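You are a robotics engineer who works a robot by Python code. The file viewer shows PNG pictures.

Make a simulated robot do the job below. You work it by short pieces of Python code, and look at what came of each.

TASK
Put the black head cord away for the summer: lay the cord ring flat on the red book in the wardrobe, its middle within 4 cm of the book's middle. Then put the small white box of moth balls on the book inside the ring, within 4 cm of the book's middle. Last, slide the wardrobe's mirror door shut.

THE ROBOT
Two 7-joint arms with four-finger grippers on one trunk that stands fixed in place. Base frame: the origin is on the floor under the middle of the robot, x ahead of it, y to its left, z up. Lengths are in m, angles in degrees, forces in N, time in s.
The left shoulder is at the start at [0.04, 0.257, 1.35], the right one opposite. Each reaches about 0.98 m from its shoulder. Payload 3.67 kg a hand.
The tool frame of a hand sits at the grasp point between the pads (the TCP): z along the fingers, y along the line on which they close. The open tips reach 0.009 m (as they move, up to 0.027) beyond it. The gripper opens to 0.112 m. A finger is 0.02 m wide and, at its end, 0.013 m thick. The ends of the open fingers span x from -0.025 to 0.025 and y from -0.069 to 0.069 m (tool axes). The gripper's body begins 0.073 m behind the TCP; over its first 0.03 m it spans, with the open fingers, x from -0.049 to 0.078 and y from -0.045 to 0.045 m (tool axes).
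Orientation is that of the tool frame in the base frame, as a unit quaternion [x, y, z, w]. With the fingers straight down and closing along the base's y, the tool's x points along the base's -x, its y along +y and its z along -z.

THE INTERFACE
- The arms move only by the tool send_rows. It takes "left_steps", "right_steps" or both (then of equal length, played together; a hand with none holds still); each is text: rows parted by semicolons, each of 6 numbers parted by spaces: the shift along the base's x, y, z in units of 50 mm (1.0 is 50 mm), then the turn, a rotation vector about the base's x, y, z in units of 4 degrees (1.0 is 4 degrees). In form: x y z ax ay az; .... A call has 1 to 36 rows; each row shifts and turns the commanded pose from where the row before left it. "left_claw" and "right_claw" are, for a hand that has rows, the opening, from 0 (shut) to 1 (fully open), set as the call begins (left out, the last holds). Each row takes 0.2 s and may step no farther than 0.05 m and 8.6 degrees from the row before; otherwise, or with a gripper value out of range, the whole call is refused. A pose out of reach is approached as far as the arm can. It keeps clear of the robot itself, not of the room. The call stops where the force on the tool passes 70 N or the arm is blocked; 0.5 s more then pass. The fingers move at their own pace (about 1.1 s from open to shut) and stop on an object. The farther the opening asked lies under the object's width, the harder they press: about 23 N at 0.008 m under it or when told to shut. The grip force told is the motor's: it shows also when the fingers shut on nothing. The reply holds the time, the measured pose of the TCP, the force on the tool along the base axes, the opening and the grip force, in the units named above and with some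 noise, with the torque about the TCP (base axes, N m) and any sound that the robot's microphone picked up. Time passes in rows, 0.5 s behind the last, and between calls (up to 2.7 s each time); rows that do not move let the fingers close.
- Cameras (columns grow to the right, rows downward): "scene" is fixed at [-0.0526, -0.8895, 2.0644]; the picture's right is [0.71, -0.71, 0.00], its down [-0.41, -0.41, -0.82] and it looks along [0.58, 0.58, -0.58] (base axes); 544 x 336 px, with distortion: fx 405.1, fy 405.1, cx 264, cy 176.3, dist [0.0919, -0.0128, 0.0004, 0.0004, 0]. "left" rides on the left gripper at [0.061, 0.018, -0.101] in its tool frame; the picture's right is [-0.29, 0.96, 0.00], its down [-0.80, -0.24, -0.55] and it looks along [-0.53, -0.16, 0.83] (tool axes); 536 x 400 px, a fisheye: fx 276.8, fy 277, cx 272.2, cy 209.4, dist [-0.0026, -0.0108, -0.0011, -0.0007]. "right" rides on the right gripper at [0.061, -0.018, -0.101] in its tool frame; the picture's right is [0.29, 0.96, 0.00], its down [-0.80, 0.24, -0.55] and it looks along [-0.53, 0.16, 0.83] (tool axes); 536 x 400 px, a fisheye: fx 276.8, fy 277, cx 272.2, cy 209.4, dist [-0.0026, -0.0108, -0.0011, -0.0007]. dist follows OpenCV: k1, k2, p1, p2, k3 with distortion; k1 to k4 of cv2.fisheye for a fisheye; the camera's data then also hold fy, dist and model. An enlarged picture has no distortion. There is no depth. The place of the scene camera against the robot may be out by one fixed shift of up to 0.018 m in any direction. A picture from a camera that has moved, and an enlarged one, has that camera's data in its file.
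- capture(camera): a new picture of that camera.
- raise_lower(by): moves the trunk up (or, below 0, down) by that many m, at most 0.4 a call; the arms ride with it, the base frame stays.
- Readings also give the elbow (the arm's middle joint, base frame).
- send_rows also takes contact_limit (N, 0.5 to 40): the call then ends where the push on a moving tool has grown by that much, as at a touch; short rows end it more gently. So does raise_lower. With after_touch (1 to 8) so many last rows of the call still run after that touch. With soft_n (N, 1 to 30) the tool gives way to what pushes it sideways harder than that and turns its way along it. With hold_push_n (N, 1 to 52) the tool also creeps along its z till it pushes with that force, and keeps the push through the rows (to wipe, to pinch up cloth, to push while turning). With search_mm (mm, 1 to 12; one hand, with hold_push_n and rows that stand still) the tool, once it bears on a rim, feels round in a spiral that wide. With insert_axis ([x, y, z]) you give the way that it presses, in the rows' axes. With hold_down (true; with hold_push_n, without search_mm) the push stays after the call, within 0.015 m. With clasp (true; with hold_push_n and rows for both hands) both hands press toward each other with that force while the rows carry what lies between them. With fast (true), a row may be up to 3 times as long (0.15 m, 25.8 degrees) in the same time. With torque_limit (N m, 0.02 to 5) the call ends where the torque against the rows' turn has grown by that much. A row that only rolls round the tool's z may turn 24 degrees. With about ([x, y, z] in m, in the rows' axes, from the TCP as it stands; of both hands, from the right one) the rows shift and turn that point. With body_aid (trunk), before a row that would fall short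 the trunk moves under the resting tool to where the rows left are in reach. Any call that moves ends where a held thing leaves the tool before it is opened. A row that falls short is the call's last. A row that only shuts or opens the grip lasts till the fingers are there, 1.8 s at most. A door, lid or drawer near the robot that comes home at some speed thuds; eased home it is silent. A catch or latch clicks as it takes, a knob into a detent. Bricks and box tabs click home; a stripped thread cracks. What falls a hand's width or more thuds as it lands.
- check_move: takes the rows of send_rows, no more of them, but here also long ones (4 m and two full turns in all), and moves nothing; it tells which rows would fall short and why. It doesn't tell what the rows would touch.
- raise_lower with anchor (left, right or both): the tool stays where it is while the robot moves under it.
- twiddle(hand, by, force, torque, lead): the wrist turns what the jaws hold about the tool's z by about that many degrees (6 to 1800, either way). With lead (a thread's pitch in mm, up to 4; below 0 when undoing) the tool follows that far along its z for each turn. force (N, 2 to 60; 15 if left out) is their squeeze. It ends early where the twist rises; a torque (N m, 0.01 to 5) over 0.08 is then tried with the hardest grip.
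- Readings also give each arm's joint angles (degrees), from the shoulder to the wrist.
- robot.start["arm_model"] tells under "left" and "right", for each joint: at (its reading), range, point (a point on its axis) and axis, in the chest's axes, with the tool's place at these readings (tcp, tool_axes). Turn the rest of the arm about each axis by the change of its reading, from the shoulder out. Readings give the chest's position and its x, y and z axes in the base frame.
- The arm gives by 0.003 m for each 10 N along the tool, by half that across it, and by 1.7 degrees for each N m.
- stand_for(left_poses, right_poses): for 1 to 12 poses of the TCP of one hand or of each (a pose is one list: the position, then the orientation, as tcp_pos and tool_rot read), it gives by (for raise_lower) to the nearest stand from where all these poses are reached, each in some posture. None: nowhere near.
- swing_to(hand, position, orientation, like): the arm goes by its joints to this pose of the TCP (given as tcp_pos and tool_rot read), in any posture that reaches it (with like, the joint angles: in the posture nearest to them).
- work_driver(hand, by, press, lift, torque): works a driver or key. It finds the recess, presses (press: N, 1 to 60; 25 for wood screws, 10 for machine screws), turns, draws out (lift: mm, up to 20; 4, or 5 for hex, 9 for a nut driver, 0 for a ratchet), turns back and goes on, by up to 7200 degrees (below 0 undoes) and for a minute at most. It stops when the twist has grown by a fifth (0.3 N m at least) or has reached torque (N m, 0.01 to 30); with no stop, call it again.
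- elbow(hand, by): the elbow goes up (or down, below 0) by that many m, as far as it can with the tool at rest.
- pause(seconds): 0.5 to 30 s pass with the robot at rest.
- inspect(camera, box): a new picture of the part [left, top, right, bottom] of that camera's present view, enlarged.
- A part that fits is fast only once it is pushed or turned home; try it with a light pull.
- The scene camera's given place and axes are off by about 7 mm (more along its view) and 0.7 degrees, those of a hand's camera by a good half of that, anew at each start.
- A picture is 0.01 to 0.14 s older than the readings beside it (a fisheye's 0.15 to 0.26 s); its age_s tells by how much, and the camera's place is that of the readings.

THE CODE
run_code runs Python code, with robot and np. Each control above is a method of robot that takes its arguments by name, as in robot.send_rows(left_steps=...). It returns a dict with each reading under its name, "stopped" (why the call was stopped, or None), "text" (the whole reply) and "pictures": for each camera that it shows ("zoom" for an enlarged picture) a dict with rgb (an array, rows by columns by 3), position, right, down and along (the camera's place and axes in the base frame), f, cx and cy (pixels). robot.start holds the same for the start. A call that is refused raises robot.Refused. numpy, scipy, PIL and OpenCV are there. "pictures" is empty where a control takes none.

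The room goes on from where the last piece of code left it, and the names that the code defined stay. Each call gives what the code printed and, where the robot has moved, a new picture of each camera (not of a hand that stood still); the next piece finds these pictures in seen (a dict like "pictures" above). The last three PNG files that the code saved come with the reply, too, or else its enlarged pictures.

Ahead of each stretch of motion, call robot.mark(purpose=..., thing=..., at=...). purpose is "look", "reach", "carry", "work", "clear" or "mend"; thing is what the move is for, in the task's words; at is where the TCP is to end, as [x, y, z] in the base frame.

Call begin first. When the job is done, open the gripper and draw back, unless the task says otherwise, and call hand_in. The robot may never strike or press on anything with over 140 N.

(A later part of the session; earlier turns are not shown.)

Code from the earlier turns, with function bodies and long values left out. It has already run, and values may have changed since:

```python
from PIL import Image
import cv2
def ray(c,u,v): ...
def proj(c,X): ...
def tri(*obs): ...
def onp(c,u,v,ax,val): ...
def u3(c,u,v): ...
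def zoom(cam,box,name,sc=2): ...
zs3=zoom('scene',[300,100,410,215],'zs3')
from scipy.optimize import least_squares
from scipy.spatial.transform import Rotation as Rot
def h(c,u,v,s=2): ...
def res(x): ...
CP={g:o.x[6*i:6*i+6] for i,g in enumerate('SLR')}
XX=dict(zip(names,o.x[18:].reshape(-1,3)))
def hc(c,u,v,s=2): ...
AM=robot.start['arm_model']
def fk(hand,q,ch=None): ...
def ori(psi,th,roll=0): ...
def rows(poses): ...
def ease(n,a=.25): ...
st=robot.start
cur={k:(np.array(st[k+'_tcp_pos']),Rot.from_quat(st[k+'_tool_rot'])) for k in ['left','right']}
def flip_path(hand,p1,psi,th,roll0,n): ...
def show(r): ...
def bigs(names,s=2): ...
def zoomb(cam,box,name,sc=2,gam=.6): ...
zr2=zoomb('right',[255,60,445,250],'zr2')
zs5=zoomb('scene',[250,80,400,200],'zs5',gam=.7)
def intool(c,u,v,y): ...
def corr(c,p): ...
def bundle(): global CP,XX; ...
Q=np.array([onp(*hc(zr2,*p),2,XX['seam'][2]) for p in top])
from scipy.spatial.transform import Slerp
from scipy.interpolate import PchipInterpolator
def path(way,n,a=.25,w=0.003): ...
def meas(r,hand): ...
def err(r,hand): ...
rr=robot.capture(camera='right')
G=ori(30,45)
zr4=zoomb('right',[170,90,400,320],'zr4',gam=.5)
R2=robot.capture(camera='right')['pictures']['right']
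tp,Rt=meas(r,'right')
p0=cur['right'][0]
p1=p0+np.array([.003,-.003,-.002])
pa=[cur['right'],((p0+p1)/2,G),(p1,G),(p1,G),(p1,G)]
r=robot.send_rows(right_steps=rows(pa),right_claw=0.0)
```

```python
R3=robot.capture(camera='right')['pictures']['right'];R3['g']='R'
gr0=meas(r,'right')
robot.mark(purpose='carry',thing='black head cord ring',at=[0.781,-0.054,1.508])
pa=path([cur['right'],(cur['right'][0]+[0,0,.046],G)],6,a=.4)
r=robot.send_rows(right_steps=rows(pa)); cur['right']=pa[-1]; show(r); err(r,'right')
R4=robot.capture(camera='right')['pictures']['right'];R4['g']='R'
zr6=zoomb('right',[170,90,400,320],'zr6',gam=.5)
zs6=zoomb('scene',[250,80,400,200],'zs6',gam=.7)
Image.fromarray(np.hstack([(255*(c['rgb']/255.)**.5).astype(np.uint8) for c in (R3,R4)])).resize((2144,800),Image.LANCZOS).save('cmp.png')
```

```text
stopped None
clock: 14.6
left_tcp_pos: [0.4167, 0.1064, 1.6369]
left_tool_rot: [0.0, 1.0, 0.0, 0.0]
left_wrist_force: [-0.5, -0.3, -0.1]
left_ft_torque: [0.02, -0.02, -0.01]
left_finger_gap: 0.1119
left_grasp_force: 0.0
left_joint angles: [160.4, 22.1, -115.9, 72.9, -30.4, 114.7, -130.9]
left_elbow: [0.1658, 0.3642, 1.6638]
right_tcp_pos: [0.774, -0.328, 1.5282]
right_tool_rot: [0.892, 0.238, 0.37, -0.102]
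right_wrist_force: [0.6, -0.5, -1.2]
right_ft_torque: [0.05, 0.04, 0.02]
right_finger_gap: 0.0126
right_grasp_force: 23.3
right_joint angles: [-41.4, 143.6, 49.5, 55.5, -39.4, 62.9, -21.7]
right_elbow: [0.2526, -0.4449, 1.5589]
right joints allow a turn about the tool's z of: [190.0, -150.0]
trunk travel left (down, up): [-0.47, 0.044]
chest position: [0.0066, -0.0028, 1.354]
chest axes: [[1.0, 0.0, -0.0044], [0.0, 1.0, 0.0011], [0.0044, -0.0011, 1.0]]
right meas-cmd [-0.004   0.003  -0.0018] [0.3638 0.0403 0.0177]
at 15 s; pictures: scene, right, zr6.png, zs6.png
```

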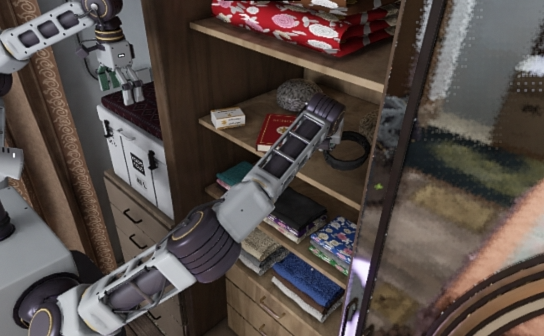

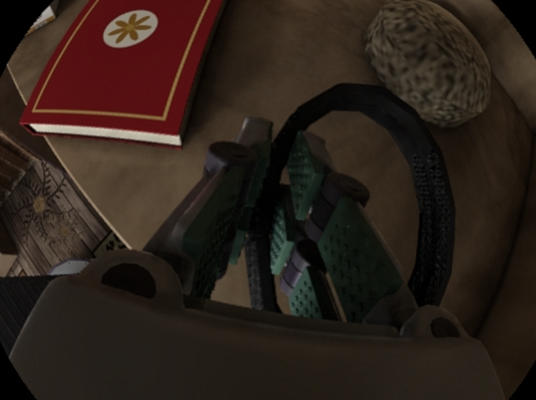

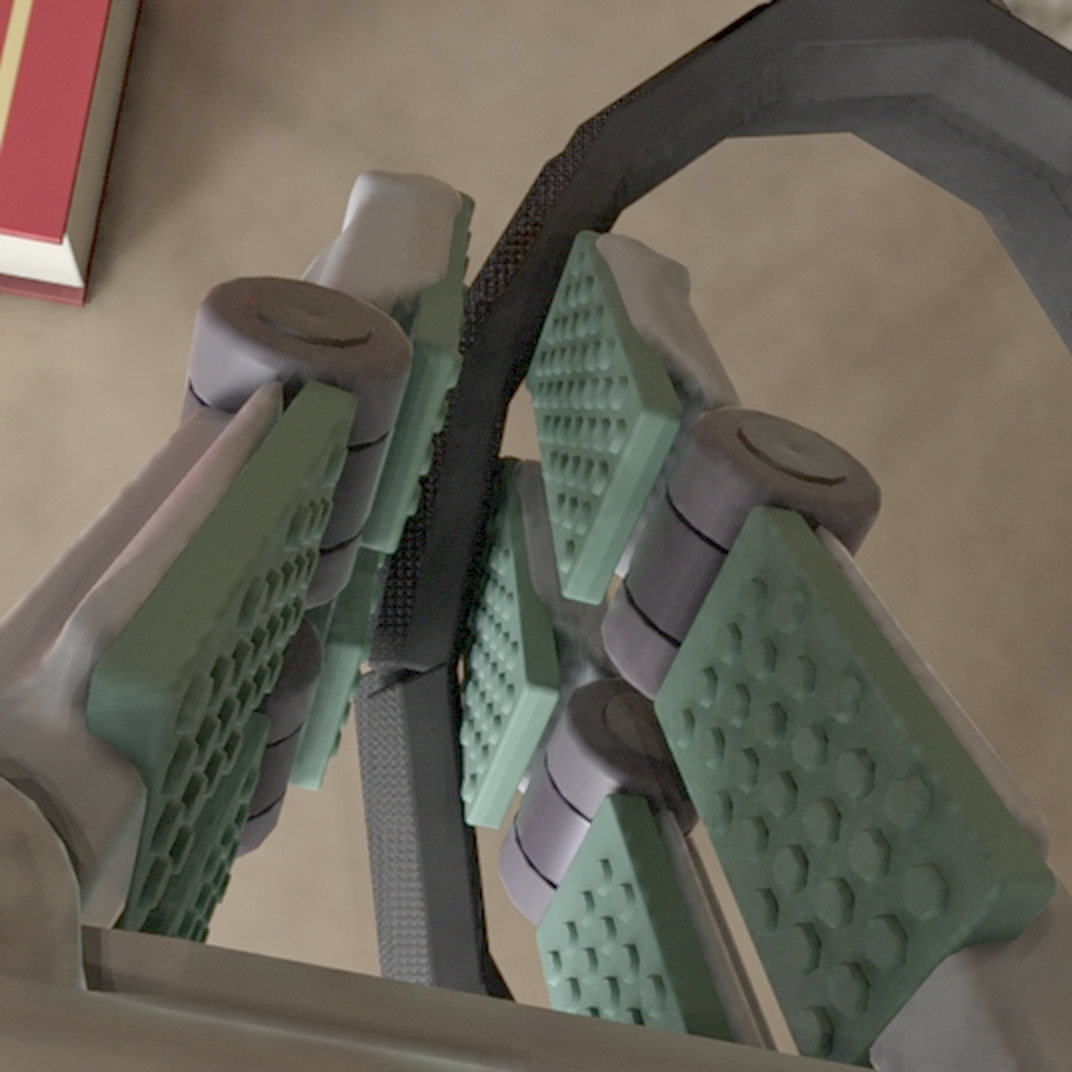

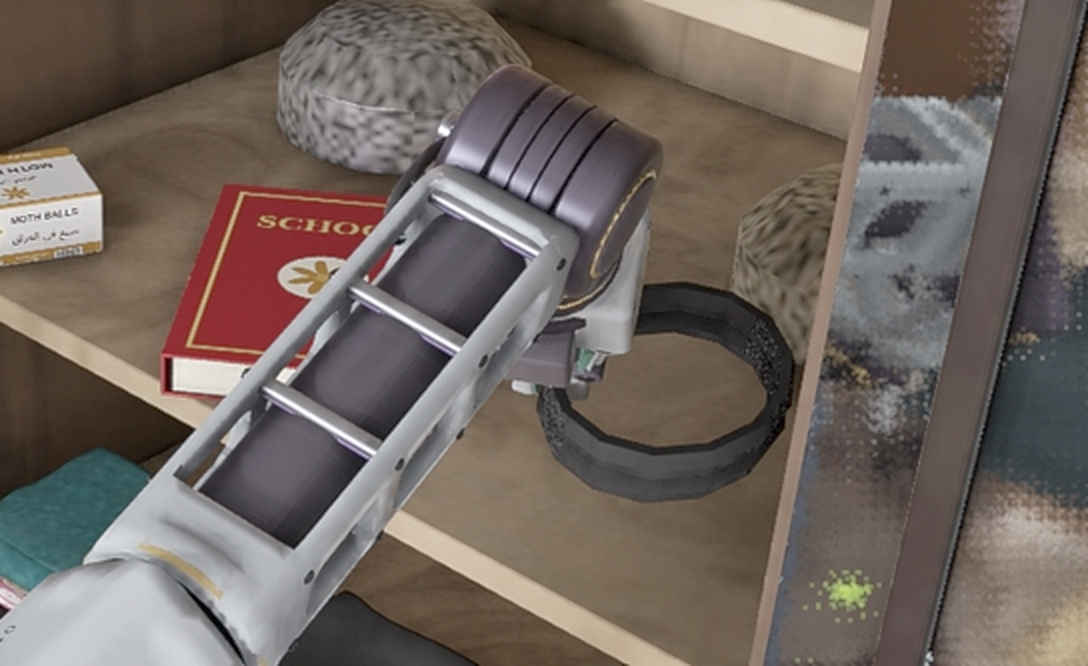

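```python
ang=np.linspace(0,2*np.pi,360,endpoint=False)
def ringpts(x,sh):
    Rm=Rot.from_rotvec([x[3],x[4],0]); R1_,R2_,dz,rt=sh
    a=np.c_[R1_*np.cos(ang),R1_*np.sin(ang),0*ang+rt]; b=np.c_[R2_*np.cos(ang),R2_*np.sin(ang),0*ang+rt+dz]
    return Rm.apply(np.vstack([a,b]))+x[:3]
def silres(x,sh,rays):
    P=ringpts(x,sh); out=[]
    for o,d in rays:
        v=P-o; out.append(np.linalg.norm(v-np.outer(v@d,d),axis=1).min()-sh[3])
    return np.array(out)
lie=[hc(zr2,*p) for p in [(67,590),(95,440),(235,280),(375,228),(535,243),(680,315),(790,435),(855,590),(858,755),(130,785),(162,580),(180,445),(345,328),(470,337),(585,397),(680,497),(732,620),(738,750),(210,740)]]
lie+=[hc(zs3,*p) for p in [(370,355),(402,302),(462,276),(535,269),(605,279),(380,418),(430,468),(510,498),(575,508),(430,337),(510,322),(600,331),(420,395),(490,438),(570,454)]]
rl=[ray(*o) for o in lie]
f=least_squares(lambda y:silres(np.r_[y[:2],1.4415,0,0],y[2:],rl),[.813,-.4,.085,.085,.014,.008],x_scale=.01);print(f.x,f.fun.std()); SH=f.x[2:]
up=[hc(R4,*p,s=1) for p in [(345,84),(375,85),(403,100),(429,131),(448,178),(454,235),(446,284),(338,111),(365,116),(388,132),(405,159),(416,195),(420,238),(414,280)]]
up+=[hc(zs6,*p) for p in [(670,281),(715,288),(758,308),(785,343),(794,392),(774,445),(730,484),(675,501),(620,498),(575,476),(546,438),(665,333),(712,341),(750,367),(741,428),(692,445),(637,445),(591,426)]]
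ru=[ray(*o) for o in up]
f=least_squares(lambda x:silres(x,SH,ru),[.81,-.4,1.465,.2,.1],x_scale=[.01,.01,.01,.1,.1]);print(f.x[:3],np.degrees(f.x[3:]),f.fun.std())
P=ringpts(f.x,SH);print('lowest',P[P[:,2].argmin()]-[0,0,SH[3]],'highest bottom',P[:360,2].max()-SH[3]); RX=f.x
```

```text
[ 0.817  -0.4027  0.088   0.0819  0.027   0.004 ] 0.0013643190693293336
[ 0.7643 -0.3779  1.5169] [26.1902 10.7043] 0.003416879176341153
lowest [ 0.794  -0.4515  1.4747] highest bottom 1.558128356258167
at 15 s; pictures: none, as the robot has not moved
```

```python
f=least_squares(lambda y:silres(np.r_[y[:2],1.4415,0,0],y[2:],rl),[.815,-.4,.085,.085,.013,.008],x_scale=.01,bounds=([.7,-.5,.07,.07,.008,.0072],[.9,-.3,.1,.1,.02,.01]));print(f.x,f.fun.std()); SH=f.x[2:]
best=[]
for t0 in (.1,.25,.4,.55):
  for z0 in (1.46,1.475):
    f=least_squares(lambda x:silres(x,SH,ru),[.81,-.39,z0,t0*.87,t0*.5],x_scale=[.01,.01,.01,.1,.1]);print(f.x[:3],np.degrees(f.x[3:]),f.fun.std(),f.cost);best.append((f.cost,f.x))
RX=min(best,key=lambda b:b[0])[1]
P=ringpts(RX,SH);print('lowest',P[P[:,2].argmin()]-[0,0,SH[3]],'highest bottom',P[:360,2].max()-SH[3])
def overlay(c,P,name,s=2,gam=.5):
    a=cv2.resize((255*(c['rgb']/255.)**gam).astype(np.uint8),None,fx=s,fy=s,interpolation=cv2.INTER_CUBIC); cc=corr(c,CP[c['g']])
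    for X in P:
        u=(proj(cc,X)+.5)*s-.5; cv2.circle(a,(int(u[0]),int(u[1])),2,(255,0,0),-1)
    Image.fromarray(a).save(name+'.png')
overlay(R4,P[::6],'o1',3);overlay(zs6,P[::6],'o2')
```

```text
[ 0.8237 -0.4021  0.0839  0.0836  0.0146  0.0072] 0.0010732008289449175
[ 0.7542 -0.3808  1.5295] [25.5904 11.5976] 0.004220189363694333 0.0002973255383725658
[ 0.7494 -0.3736  1.5348] [22.5553 10.1877] 0.0038546689130444455 0.0002639457424469437
[ 0.7464 -0.3766  1.5345] [24.3982  9.1732] 0.004187018722733689 0.00030034710546501857
[ 0.7387 -0.3874  1.5437] [31.1307 15.6125] 0.0040539765275535876 0.00026522955922332896
[ 0.7403 -0.3878  1.542 ] [30.8132 15.5742] 0.004058874605265146 0.000264665292902423
[ 0.7524 -0.3835  1.5324] [27.0452 13.1294] 0.004113342476906695 0.00028080312633438386
[ 0.7395 -0.3884  1.5429] [31.3866 15.8873] 0.004062004497365943 0.0002646242120871405
[ 0.7503 -0.3851  1.5343] [29.5229 14.4833] 0.0041724390006794105 0.00028211214804096994
lowest [ 0.7815 -0.4459  1.499 ] highest bottom 1.5692749389041767
at 15 s; pictures: o1.png, o2.png
```

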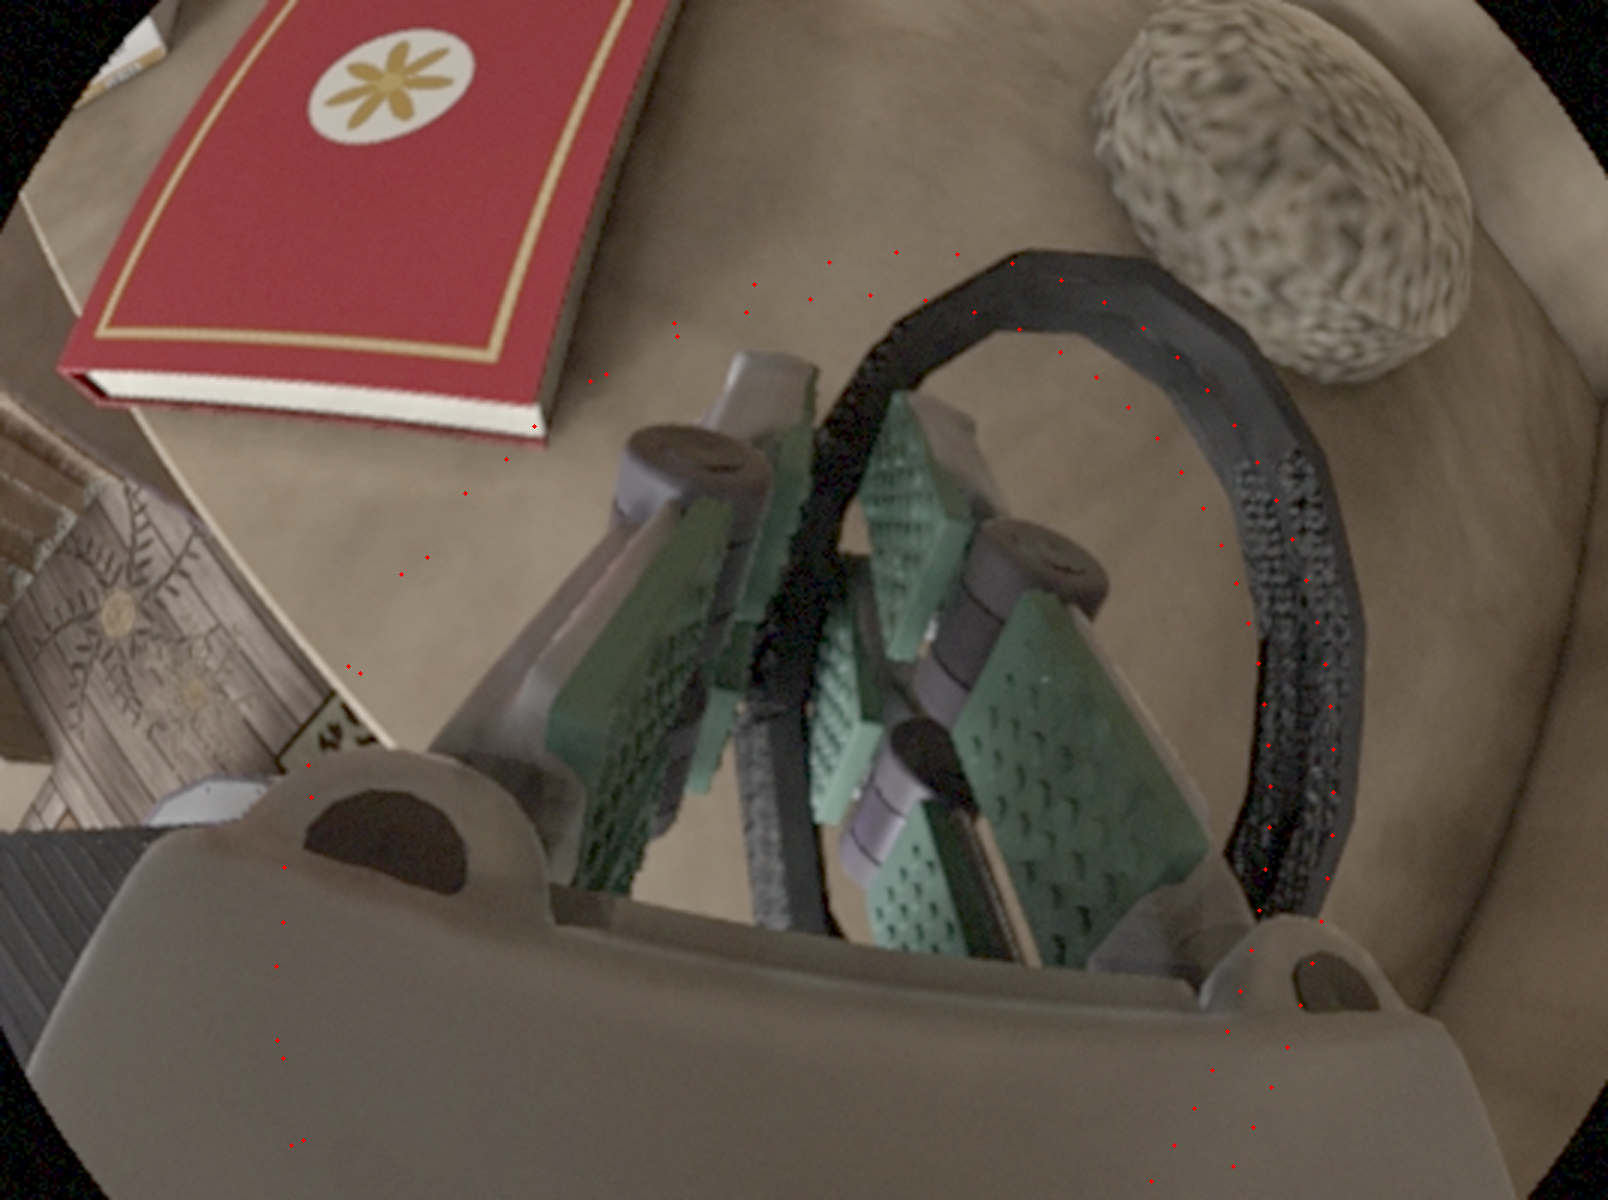

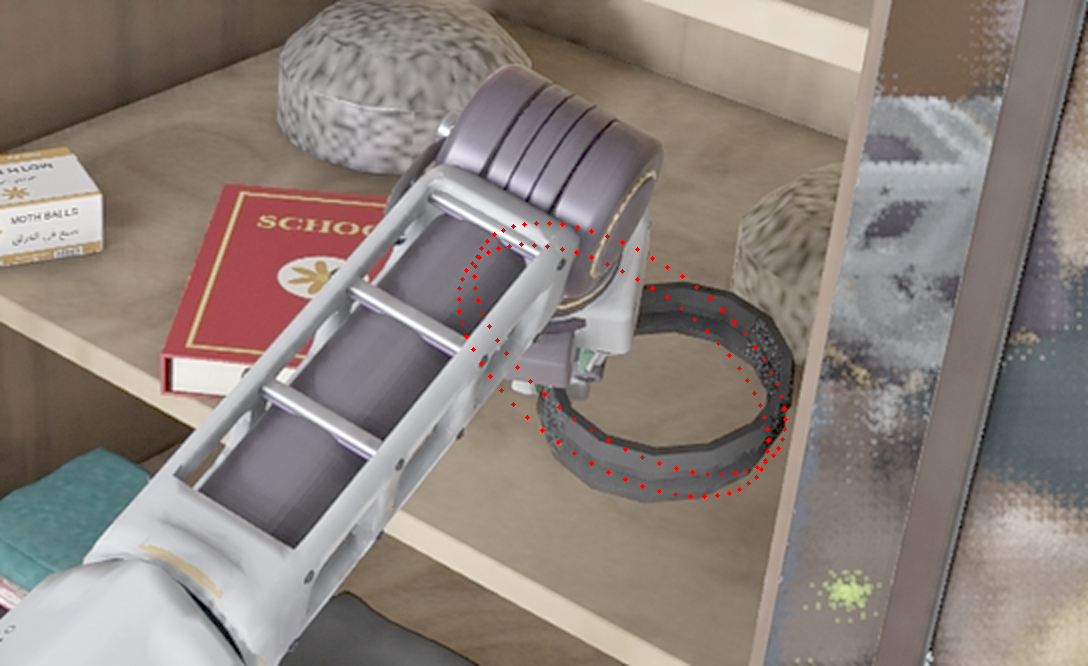

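```python
zs7=zoomb('scene',[305,120,385,180],'zs7',gam=.6)
zr7=zoomb('right',[230,70,480,320],'zr7',gam=.5)
```

```text
at 15 s; pictures: zs7.png, zr7.png
```

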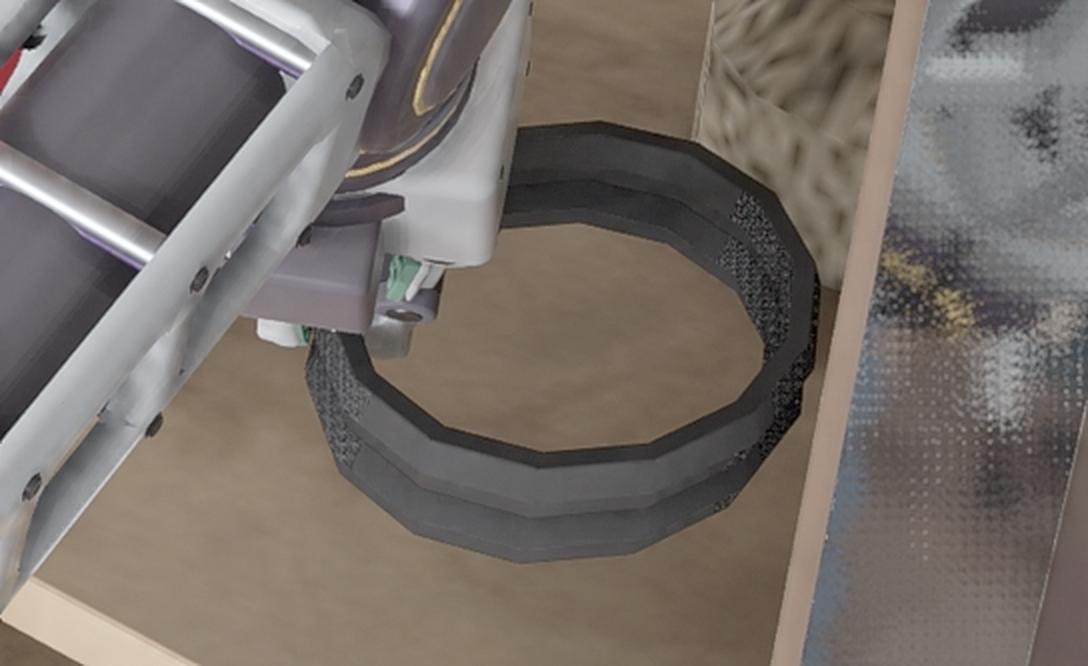

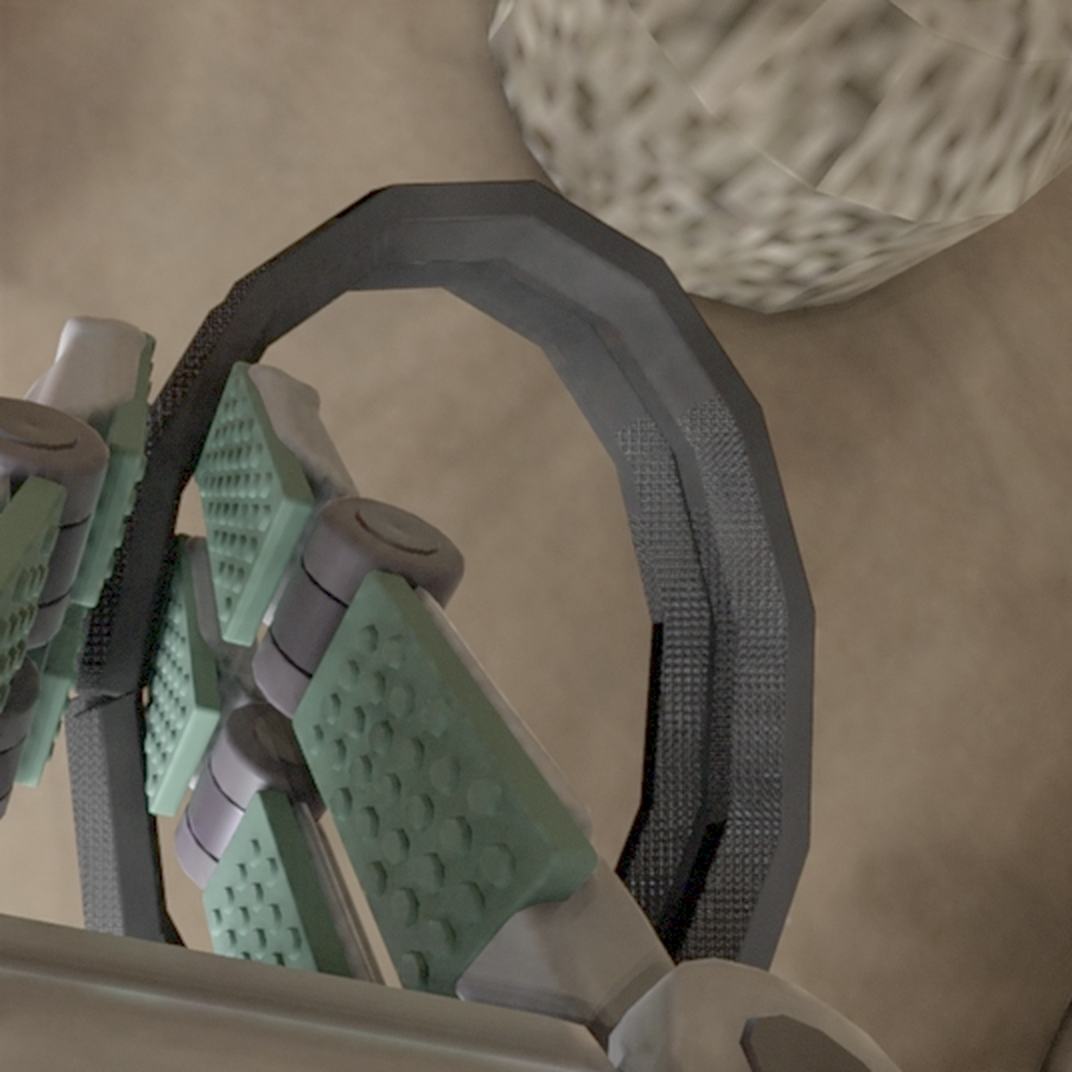

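```python
hv=[(105,700),(165,440),(245,300),(385,205),(530,205),(655,280),(745,415),(795,615),(785,835)]
a=cv2.resize((255*(zs7['rgb']/255.)**.6).astype(np.uint8),None,fx=2,fy=2,interpolation=cv2.INTER_CUBIC); cc=corr(zs7,CP['S'])
for i,p in enumerate(hv):
    for z in (1.47,1.48,1.49,1.50,1.51,1.52):
        X=onp(*hc(zr7,*p),2,z); u=(proj(cc,X)+.5)*2-.5
        cv2.circle(a,(int(u[0]),int(u[1])),3,(255,255,0) if z==1.47 else (255,0,0),-1)
        if z==1.47: cv2.putText(a,str(i),(int(u[0])+5,int(u[1])),0,.7,(0,255,255),2)
Image.fromarray(a).save('o2.png')
```

```text
at 15 s; pictures: o2.png
```

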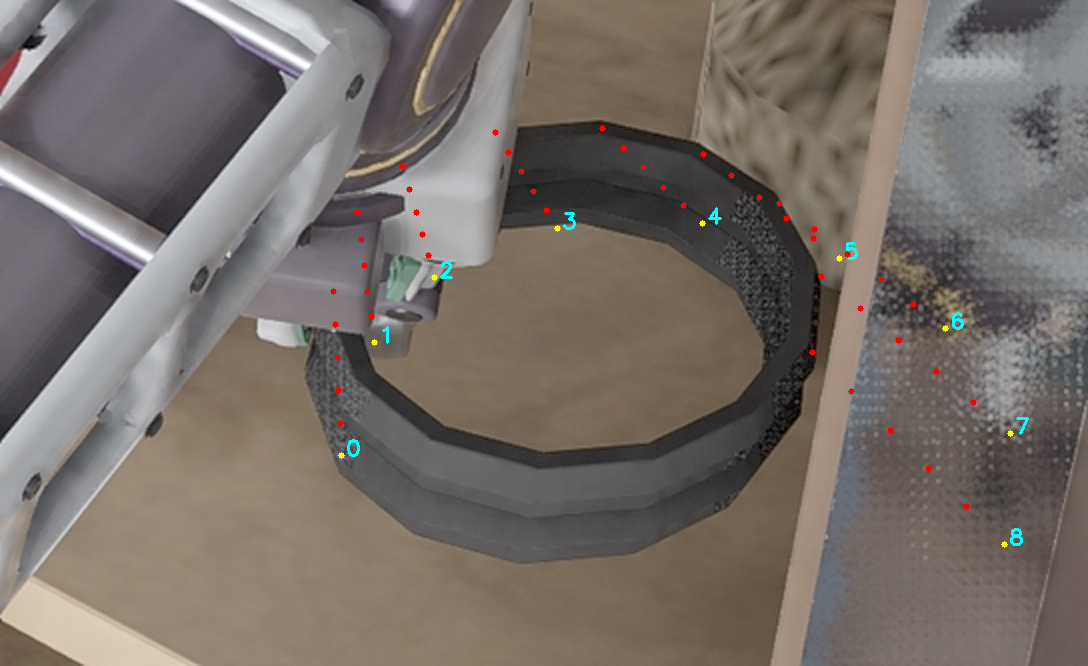

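```python
sv={4:(600,133),5:(695,155),6:(762,205),7:(806,272),8:(803,345)}
V={}
for i,p in enumerate(hv):
    if i in sv: X,e=tri(hc(zr7,*p),hc(zs7,*sv[i]))
    else: X,e=onp(*hc(zr7,*p),2,1.517),None
    V[i]=X; print(i,X,e)
for i,p in enumerate([(755,408),(655,452),(540,462),(437,437),(362,375)]):
    V[9+i]=onp(*hc(zs7,*p),2,1.519);print(9+i,V[9+i])
VV=np.array([V[i] for i in range(14)]);print(np.linalg.norm(VV-np.roll(VV,1,0),axis=1),VV.mean(0))
print(np.linalg.norm(VV[:7]-VV[7:],axis=1))
print(np.linalg.norm(Q[1:9]-Q[:8],axis=1))
```

```text
0 [ 0.7584 -0.3345  1.517 ] None
1 [ 0.7953 -0.3137  1.517 ] None
2 [ 0.8237 -0.3067  1.517 ] None
3 [ 0.8574 -0.312   1.517 ] None
4 [ 0.8766 -0.3307  1.5192] [0.0006, 0.0006]
5 [ 0.8819 -0.3566  1.5211] [0.0007, 0.0007]
6 [ 0.8721 -0.384   1.5218] [0.0015, 0.0015]
7 [ 0.8489 -0.4117  1.5224] [0.0008, 0.0008]
8 [ 0.8174 -0.431   1.5221] [0.0001, 0.0001]
9 [ 0.7886 -0.4369  1.519 ]
10 [ 0.7549 -0.4317  1.519 ]
11 [ 0.7318 -0.4156  1.519 ]
12 [ 0.7232 -0.3923  1.519 ]
13 [ 0.7328 -0.3628  1.519 ]
[0.0382 0.0424 0.0292 0.0341 0.0269 0.0265 0.0291 0.0361 0.0369 0.0296
 0.0341 0.0282 0.0248 0.031 ] [ 0.8045 -0.3729  1.5193]
[0.1191 0.1195 0.1349 0.1576 0.1679 0.1627 0.1409]
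[0.0383 0.04   0.0364 0.0356 0.0353 0.0353 0.0323 0.0352]
at 15 s; pictures: none, as the robot has not moved
```

```python
T=np.array([.784,-.062,1.530])
pa=path([cur['right'],((.782,-.10,1.530),G),(T-[0,0,.008],G)],14,a=.35)
ck=robot.check_move(right_steps=rows(pa))['text'];print(ck)
assert 'every row' in ck
r=robot.send_rows(right_steps=rows(pa)); cur['right']=pa[-1]; print(r['stopped'],r['right_tcp_pos'],r['right_wrist_force'],r['right_finger_gap']); err(r,'right')
if r['stopped'] is None and r['right_finger_gap']>0.005:
    pa=[(cur['right'][0]-[0,0,.003*i],G) for i in range(6)]
    r=robot.send_rows(right_steps=rows(pa),contact_limit=2.5); cur['right']=pa[-1]; show(r); err(r,'right')
zs8=zoomb('scene',[230,90,350,180],'zs8',gam=.7)
zr8=zoomb('right',[170,30,500,330],'zr8',gam=.5)
```

```text
right hand would fall short: row 7, 8, 9, 10, 11, 12, 13 (row 7: joint 2 at its end (1 is at the shoulder); short by 0.01 m and 0.0 degrees; another posture of the arm reaches the last pose; with body_aid the robot looks for a place from which the rows are in reach)
Traceback (most recent call last):
  File "code22", line 4, in <module>
    assert 'every row' in ck
           ^^^^^^^^^^^^^^^^^
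AssertionError
at 15 s; pictures: scene
```

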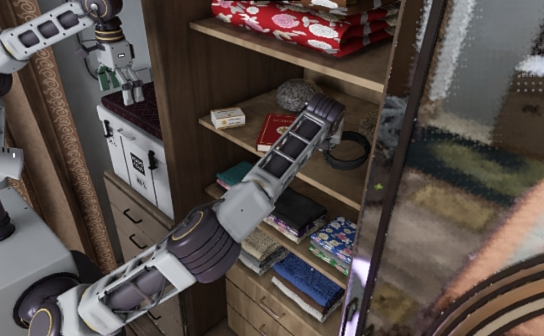

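```python
q0=np.array(r['right_joint angles']); CHn=np.array(r['chest position'])
RG={k:np.array(AM[k]['range']) for k in AM}
def jac(hand,q):
    t,Rm,P,A=fk(hand,q); return np.vstack([np.cross(A,t-P).T,A.T]),t,Rm
def ik(hand,q,p,Rr,it=40):
    q=np.array(q,float)
    for i in range(it):
        J,t,Rm=jac(hand,q); e=np.r_[p-t,(Rr*Rot.from_matrix(Rm).inv()).as_rotvec()]
        if np.abs(e).max()<1e-5: break
        dq=J.T@np.linalg.solve(J@J.T+1e-4*np.eye(6),e); dq*=min(1,.2/np.abs(dq).max())
        q=np.clip(q+np.degrees(dq),RG[hand][:,0],RG[hand][:,1])
    return q,np.abs(e).max()
print(fk('right',q0)[0],r['right_tcp_pos'])
tp,Rt=meas(r,'right'); ringT=Rt.inv().apply(np.vstack([VV,VV-[0,0,.03]])-tp); upT=Rt.inv().apply([0,0,1])
def sweep(qa,qb,n=21):
    out=[]
    for s in np.linspace(0,1,n):
        t,Rm,P,A=fk('right',qa+(qb-qa)*s); Wp=ringT@Rm.T+t
        out.append(np.r_[t,np.degrees(np.arccos(np.clip((Rm@upT)[2],-1,1))),Wp[:,0].max(),Wp[:,1].min(),P[3],P[5]])
    return np.array(out)
# branch-2 solutions at the placing pose
qs=[]
for j1 in (60,90,110,130,150):
    for j3 in (-130,-90,-45,0):
        q,e=ik('right',[j1,10,j3,55,-40,60,-20],np.array([.781,-.06,1.51]),G,80)
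        if e<1e-3: print(q.round(0),fk('right',q)[2][3]); qs.append(q)
for A_ in [(.55,-.33,1.53),(.48,-.32,1.52),(.40,-.32,1.50)]:
    q=q0.copy()
    for s in np.linspace(0,1,15): q,e=ik('right',q,tp+(np.array(A_)-tp)*s,G)
    print(A_,q.round(0),fk('right',q)[2][3])
```

```text
[ 0.7672 -0.3259  1.5278] [0.774, -0.328, 1.5282]
[ 132.   17. -119.   56.  -52.   56.    4.] [ 0.3068 -0.3294  1.5685]
[122.  20. -99.  56. -72.  64.   8.] [ 0.3316 -0.3452  1.527 ]
[113.  20. -80.  56. -89.  72.  10.] [ 0.3527 -0.3449  1.4867]
[ 104.   17.  -62.   56. -105.   80.    9.] [ 0.3708 -0.3306  1.4466]
[ 134.   15. -125.   56.  -45.   54.    2.] [ 0.2998 -0.3218  1.5791]
[ 126.   19. -107.   56.  -64.   61.    7.] [ 0.322  -0.3411  1.5439]
[115.  20. -86.  56. -84.  69.  10.] [ 0.3468 -0.3464  1.4984]
[ 104.   17.  -63.   56. -103.   79.    9.] [ 0.3695 -0.3323  1.4498]
[ 136.   14. -128.   56.  -41.   53.    0.] [ 0.2955 -0.3165  1.5853]
[ 128.   18. -111.   56.  -60.   59.    6.] [ 0.3165 -0.3375  1.5531]
[117.  20. -89.  56. -81.  68.   9.] [ 0.3436 -0.3468  1.5047]
[ 105.   17.  -64.   56. -103.   79.    9.] [ 0.369  -0.3328  1.4508]
[ 137.   13. -131.   56.  -38.   52.   -1.] [ 0.292  -0.3117  1.5903]
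[ 130.   17. -116.   56.  -56.   58.    5.] [ 0.3114 -0.3335  1.5614]
[118.  20. -92.  56. -78.  67.   9.] [ 0.3399 -0.3468  1.5117]
[ 105.   17.  -64.   56. -103.   79.    9.] [ 0.3692 -0.3327  1.4506]
[ 138.   12. -134.   56.  -35.   52.   -2.] [ 0.2888 -0.3069  1.5946]
[ 132.   16. -120.   56.  -51.   56.    3.] [ 0.3058 -0.3284  1.5701]
[120.  20. -96.  56. -75.  65.   9.] [ 0.3354 -0.3462  1.5201]
[ 104.   17.  -63.   56. -104.   79.    9.] [ 0.3698 -0.3318  1.449 ]
(0.55, -0.33, 1.53) [ -6. 116.  38. 102. -55.  67.  -1.] [ 0.0833 -0.562   1.5208]
(0.48, -0.32, 1.52) [  5. 107.  36. 113. -59.  73.   7.] [ 0.0545 -0.5865  1.4735]
(0.4, -0.32, 1.5) [ 17.  92.  36. 125. -65.  87.  15.] [ 0.0561 -0.6071  1.385 ]
at 15 s; pictures: none, as the robot has not moved
```

```python
def nullfam(hand,q,p,Rr,steps=60,d=4):
    fam=[]
    for sg in (1,-1):
        qq=q.copy(); prev=None
        for i in range(steps):
            J,_,_=jac(hand,qq); nv=np.linalg.svd(J)[2][-1]
            if prev is None: nv=nv*sg*np.sign(nv[2])
            elif nv@prev<0: nv=-nv
            prev=nv; qq,e=ik(hand,np.clip(qq+nv*d,RG[hand][:,0],RG[hand][:,1]),p,Rr,15)
            if e>1e-3 or (np.minimum(qq-RG[hand][:,0],RG[hand][:,1]-qq)<3).any(): break
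            fam.append(qq.copy())
    return fam
for A_ in [(.56,-.32,1.54),(.50,-.30,1.54)]:
    qa=q0.copy()
    for s in np.linspace(0,1,15): qa,e=ik('right',qa,tp+(np.array(A_)-tp)*s,G)
    for B_ in [(.56,-.12,1.54),(.52,-.2,1.54)]:
        qb,e=ik('right',qs[2],np.array(B_),G,80)
        fam=nullfam('right',qb,np.array(B_),G,40,6)
        sc=[(sweep(qa,q,9)[:,3].max(),i) for i,q in enumerate(fam)]; sc.sort(); q=fam[sc[0][1]]
        W=sweep(qa,q,9); print(A_,B_,qa.round(0),q.round(0)); print(W.round(3))
```

```text
(0.56, -0.32, 1.54) (0.56, -0.12, 1.54) [ -8. 120.  40.  99. -53.  66.  -1.] [  87.   28.  -31.  103. -112.  110.   27.]
[[ 0.56  -0.32   1.54   0.     0.668 -0.429  0.091 -0.552  1.536  0.424
  -0.398  1.697]
 [ 0.537 -0.419  1.533  4.531  0.639 -0.528  0.059 -0.585  1.476  0.389
  -0.489  1.682]
 [ 0.523 -0.479  1.501 10.35   0.622 -0.587  0.054 -0.604  1.408  0.372
  -0.549  1.647]
 [ 0.528 -0.495  1.463 15.798  0.625 -0.6    0.078 -0.607  1.344  0.379
  -0.574  1.607]
 [ 0.549 -0.469  1.436 19.493  0.646 -0.571  0.126 -0.594  1.296  0.407
  -0.56   1.579]
 [ 0.575 -0.408  1.431 20.235  0.673 -0.509  0.189 -0.566  1.271  0.442
  -0.51   1.577]
 [ 0.592 -0.322  1.451 17.247  0.693 -0.426  0.257 -0.524  1.275  0.468
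  -0.427  1.602]
 [ 0.59  -0.223  1.491 10.299  0.695 -0.33   0.318 -0.469  1.306  0.465
  -0.32   1.647]
 [ 0.56  -0.12   1.54   0.     0.668 -0.229  0.359 -0.406  1.36   0.424
  -0.198  1.697]]
(0.56, -0.32, 1.54) (0.52, -0.2, 1.54) [ -8. 120.  40.  99. -53.  66.  -1.] [  85.   40.  -26.  109. -101.  111.   26.]
[[ 0.56  -0.32   1.54   0.     0.668 -0.429  0.091 -0.552  1.536  0.424
  -0.398  1.697]
 [ 0.533 -0.404  1.536  3.357  0.636 -0.513  0.059 -0.582  1.485  0.387
  -0.473  1.688]
 [ 0.513 -0.455  1.515  8.008  0.612 -0.563  0.05  -0.601  1.427  0.364
  -0.525  1.664]
 [ 0.507 -0.473  1.487 12.423  0.605 -0.58   0.064 -0.608  1.37   0.36
  -0.55   1.634]
 [ 0.514 -0.459  1.466 15.475  0.613 -0.563  0.101 -0.603  1.324  0.373
  -0.546  1.613]
 [ 0.528 -0.417  1.46  16.191  0.628 -0.521  0.153 -0.586  1.297  0.394
  -0.512  1.608]
 [ 0.539 -0.355  1.473 13.908  0.642 -0.46   0.213 -0.558  1.292  0.411
  -0.453  1.624]
 [ 0.538 -0.28   1.502  8.355  0.644 -0.388  0.271 -0.52   1.311  0.411
  -0.373  1.657]
 [ 0.52  -0.2    1.54   0.     0.628 -0.309  0.318 -0.473  1.352  0.384
  -0.278  1.697]]
(0.5, -0.3, 1.54) (0.56, -0.12, 1.54) [  1. 114.  38. 109. -55.  69.   6.] [  87.   28.  -31.  103. -112.  110.   27.]
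[[ 0.5   -0.3    1.54   0.     0.608 -0.409  0.062 -0.568  1.514  0.364
  -0.378  1.697]
 [ 0.494 -0.384  1.534  5.13   0.598 -0.493  0.047 -0.594  1.452  0.346
  -0.458  1.682]
 [ 0.495 -0.435  1.51  10.672  0.596 -0.542  0.057 -0.607  1.388  0.343
  -0.512  1.652]
 [ 0.509 -0.45   1.481 15.393  0.608 -0.555  0.089 -0.605  1.332  0.359
  -0.535  1.62 ]
 [ 0.534 -0.429  1.46  18.328  0.633 -0.532  0.14  -0.589  1.292  0.39
  -0.524  1.598]
 [ 0.561 -0.377  1.455 18.61   0.661 -0.479  0.202 -0.56   1.274  0.425
  -0.48   1.597]
 [ 0.58  -0.302  1.471 15.657  0.682 -0.406  0.266 -0.518  1.281  0.451
  -0.407  1.618]
 [ 0.581 -0.214  1.501  9.274  0.687 -0.321  0.321 -0.466  1.311  0.454
  -0.31   1.655]
 [ 0.56  -0.12   1.54   0.     0.668 -0.229  0.359 -0.406  1.36   0.424
  -0.198  1.697]]
(0.5, -0.3, 1.54) (0.52, -0.2, 1.54) [  1. 114.  38. 109. -55.  69.   6.] [  85.   40.  -26.  109. -101.  111.   26.]
[[ 0.5   -0.3    1.54   0.     0.608 -0.409  0.062 -0.568  1.514  0.364
  -0.378  1.697]
 [ 0.488 -0.371  1.537  3.756  0.592 -0.48   0.046 -0.591  1.461  0.342
  -0.444  1.686]
 [ 0.482 -0.415  1.52   8.084  0.583 -0.523  0.049 -0.605  1.406  0.333
  -0.491  1.665]
 [ 0.485 -0.432  1.499 11.838  0.585 -0.539  0.073 -0.608  1.356  0.337
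  -0.514  1.642]
 [ 0.498 -0.422  1.483 14.232  0.598 -0.527  0.113 -0.6    1.318  0.354
  -0.512  1.625]
 [ 0.514 -0.389  1.478 14.565  0.616 -0.493  0.165 -0.582  1.297  0.377
  -0.484  1.622]
 [ 0.528 -0.336  1.487 12.345  0.631 -0.442  0.221 -0.554  1.295  0.395
  -0.434  1.636]
 [ 0.531 -0.271  1.509  7.347  0.637 -0.379  0.275 -0.517  1.315  0.4
  -0.364  1.663]
 [ 0.52  -0.2    1.54   0.     0.628 -0.309  0.318 -0.473  1.352  0.384
  -0.278  1.697]]
at 15 s; pictures: none, as the robot has not moved
```

```python
import itertools,time
t0=time.time()
for A_ in [(.44,-.40,1.48),(.40,-.34,1.48),(.36,-.34,1.48),(.42,-.40,1.42),(.36,-.40,1.42),(.32,-.30,1.45),(.44,-.36,1.35)]:
    way=[cur['right'],((.58,-.33,1.53),G),(A_,G),((.58,-.15,1.53),G),(T,G)]
    way=[(np.array(p),q) for p,q in way]
    try: tx=robot.check_move(right_steps=rows(way))['text']
    except robot.Refused as e: tx=str(e)
    print(A_,tx[:200])
print(time.time()-t0)
```

```text
(0.44, -0.4, 1.48) right hand would fall short: row 4 (row 4: joint 2 at its end (1 is at the shoulder); short by 0.086 m and 0.0 degrees; another posture of the arm reaches the last pose; with body_aid the robot looks 
(0.4, -0.34, 1.48) right hand would fall short: row 4 (row 4: joint 2 at its end (1 is at the shoulder); short by 0.086 m and 0.0 degrees; another posture of the arm reaches the last pose; with body_aid the robot looks 
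(0.36, -0.34, 1.48) right hand would fall short: row 4 (row 4: joint 2 at its end (1 is at the shoulder); short by 0.088 m and 0.0 degrees; another posture of the arm reaches the last pose; with body_aid the robot looks 
(0.42, -0.4, 1.42) right hand would fall short: row 4 (row 4: joint 2 at its end (1 is at the shoulder); short by 0.086 m and 0.0 degrees; another posture of the arm reaches the last pose; with body_aid the robot looks 
(0.36, -0.4, 1.42) right hand would fall short: row 4 (row 4: joint 2 at its end (1 is at the shoulder); short by 0.087 m and 0.0 degrees; another posture of the arm reaches the last pose; with body_aid the robot looks 
(0.32, -0.3, 1.45) right hand would fall short: row 4 (row 4: joint 2 at its end (1 is at the shoulder); short by 0.084 m and 0.0 degrees; another posture of the arm reaches the last pose; with body_aid the robot looks 
(0.44, -0.36, 1.35) right hand would fall short: row 4 (row 4: joint 2 at its end (1 is at the shoulder); short by 0.086 m and 0.0 degrees; another posture of the arm reaches the last pose; with body_aid the robot looks 
2.201296091079712
at 15 s; pictures: scene
```

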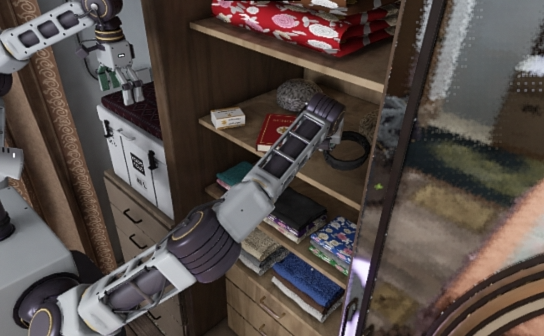

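```python
q=np.array(robot.start['right_joint angles'],float)
c0=cur['right']; cur['right']=(np.array(st['right_tcp_pos']),Rot.from_quat(st['right_tool_rot']))
for p,Rr in flip_path('right',(.70,-.342,1.57),15,48,-180,30): q,e=ik('right',q,p-[.005,0,.003],Rr)
cur['right']=c0
print('min-norm prediction',q.round(0),'real [-22.2, 136.5, 40.4, 78.2, -52.9, 57.2, 4.9]')
for A_ in [(.46,-.27,1.53),(.42,-.30,1.52)]:
  qa=q0.copy()
  for s in np.linspace(0,1,15): qa,e=ik('right',qa,tp+(np.array(A_)-tp)*s,G)
  famA=nullfam('right',qa,np.array(A_),G,12,6)
  hi=min(famA,key=lambda q:abs(q[1]-135))
  for qq in (qa,hi):
    for B_ in [(.50,-.17,1.53),(.54,-.14,1.53)]:
        qb,e=ik('right',qs[2],np.array(B_),G,80)
        fam=nullfam('right',qb,np.array(B_),G,40,6)
        Ws=[sweep(qq,q,11) for q in fam]
        i=int(np.argmin([W[:,3].max() for W in Ws])); W=Ws[i]
        print(A_,B_,qq.round(0),fam[i].round(0),'tilt',W[:,3].max().round(1),'zmin',W[:,2].min().round(3),'ymin',W[:,5].min().round(3),'x there',W[W[:,5].argmin(),4].round(3),'xmax',W[:,4].max().round(3))
```

```text
min-norm prediction [-15. 147.  22.  77. -32.  50.  -6.] real [-22.2, 136.5, 40.4, 78.2, -52.9, 57.2, 4.9]
(0.46, -0.27, 1.53) (0.5, -0.17, 1.53) [  6. 112.  37. 117. -56.  70.  13.] [  84.   39.  -27.  113. -101.  111.   31.] tilt 14.5 zmin 1.481 ymin -0.493 x there 0.569 xmax 0.616
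(0.46, -0.27, 1.53) (0.54, -0.14, 1.53) [  6. 112.  37. 117. -56.  70.  13.] [  85.   32.  -30.  107. -108.  110.   29.] tilt 16.4 zmin 1.472 ymin -0.508 x there 0.588 xmax 0.657
(0.46, -0.27, 1.53) (0.5, -0.17, 1.53) [ 24. 135.  10. 117. -31.  55.  -5.] [  84.   39.  -27.  113. -101.  111.   31.] tilt 11.3 zmin 1.483 ymin -0.475 x there 0.558 xmax 0.614
(0.46, -0.27, 1.53) (0.54, -0.14, 1.53) [ 24. 135.  10. 117. -31.  55.  -5.] [  85.   32.  -30.  107. -108.  110.   29.] tilt 12.4 zmin 1.478 ymin -0.489 x there 0.577 xmax 0.656
(0.42, -0.3, 1.52) (0.5, -0.17, 1.53) [ 14. 101.  36. 121. -60.  79.  14.] [  84.   39.  -27.  113. -101.  111.   31.] tilt 12.8 zmin 1.485 ymin -0.476 x there 0.546 xmax 0.612
(0.42, -0.3, 1.52) (0.54, -0.14, 1.53) [ 14. 101.  36. 121. -60.  79.  14.] [  85.   32.  -30.  107. -108.  110.   29.] tilt 14.8 zmin 1.478 ymin -0.487 x there 0.56 xmax 0.653
(0.42, -0.3, 1.52) (0.5, -0.17, 1.53) [ 36. 133.   1. 121. -32.  58.  -7.] [  84.   39.  -27.  113. -101.  111.   31.] tilt 8.1 zmin 1.485 ymin -0.46 x there 0.533 xmax 0.61
(0.42, -0.3, 1.52) (0.54, -0.14, 1.53) [ 36. 133.   1. 121. -32.  58.  -7.] [  85.   32.  -30.  107. -108.  110.   29.] tilt 9.1 zmin 1.483 ymin -0.471 x there 0.546 xmax 0.652
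at 15 s; pictures: none, as the robot has not moved
```

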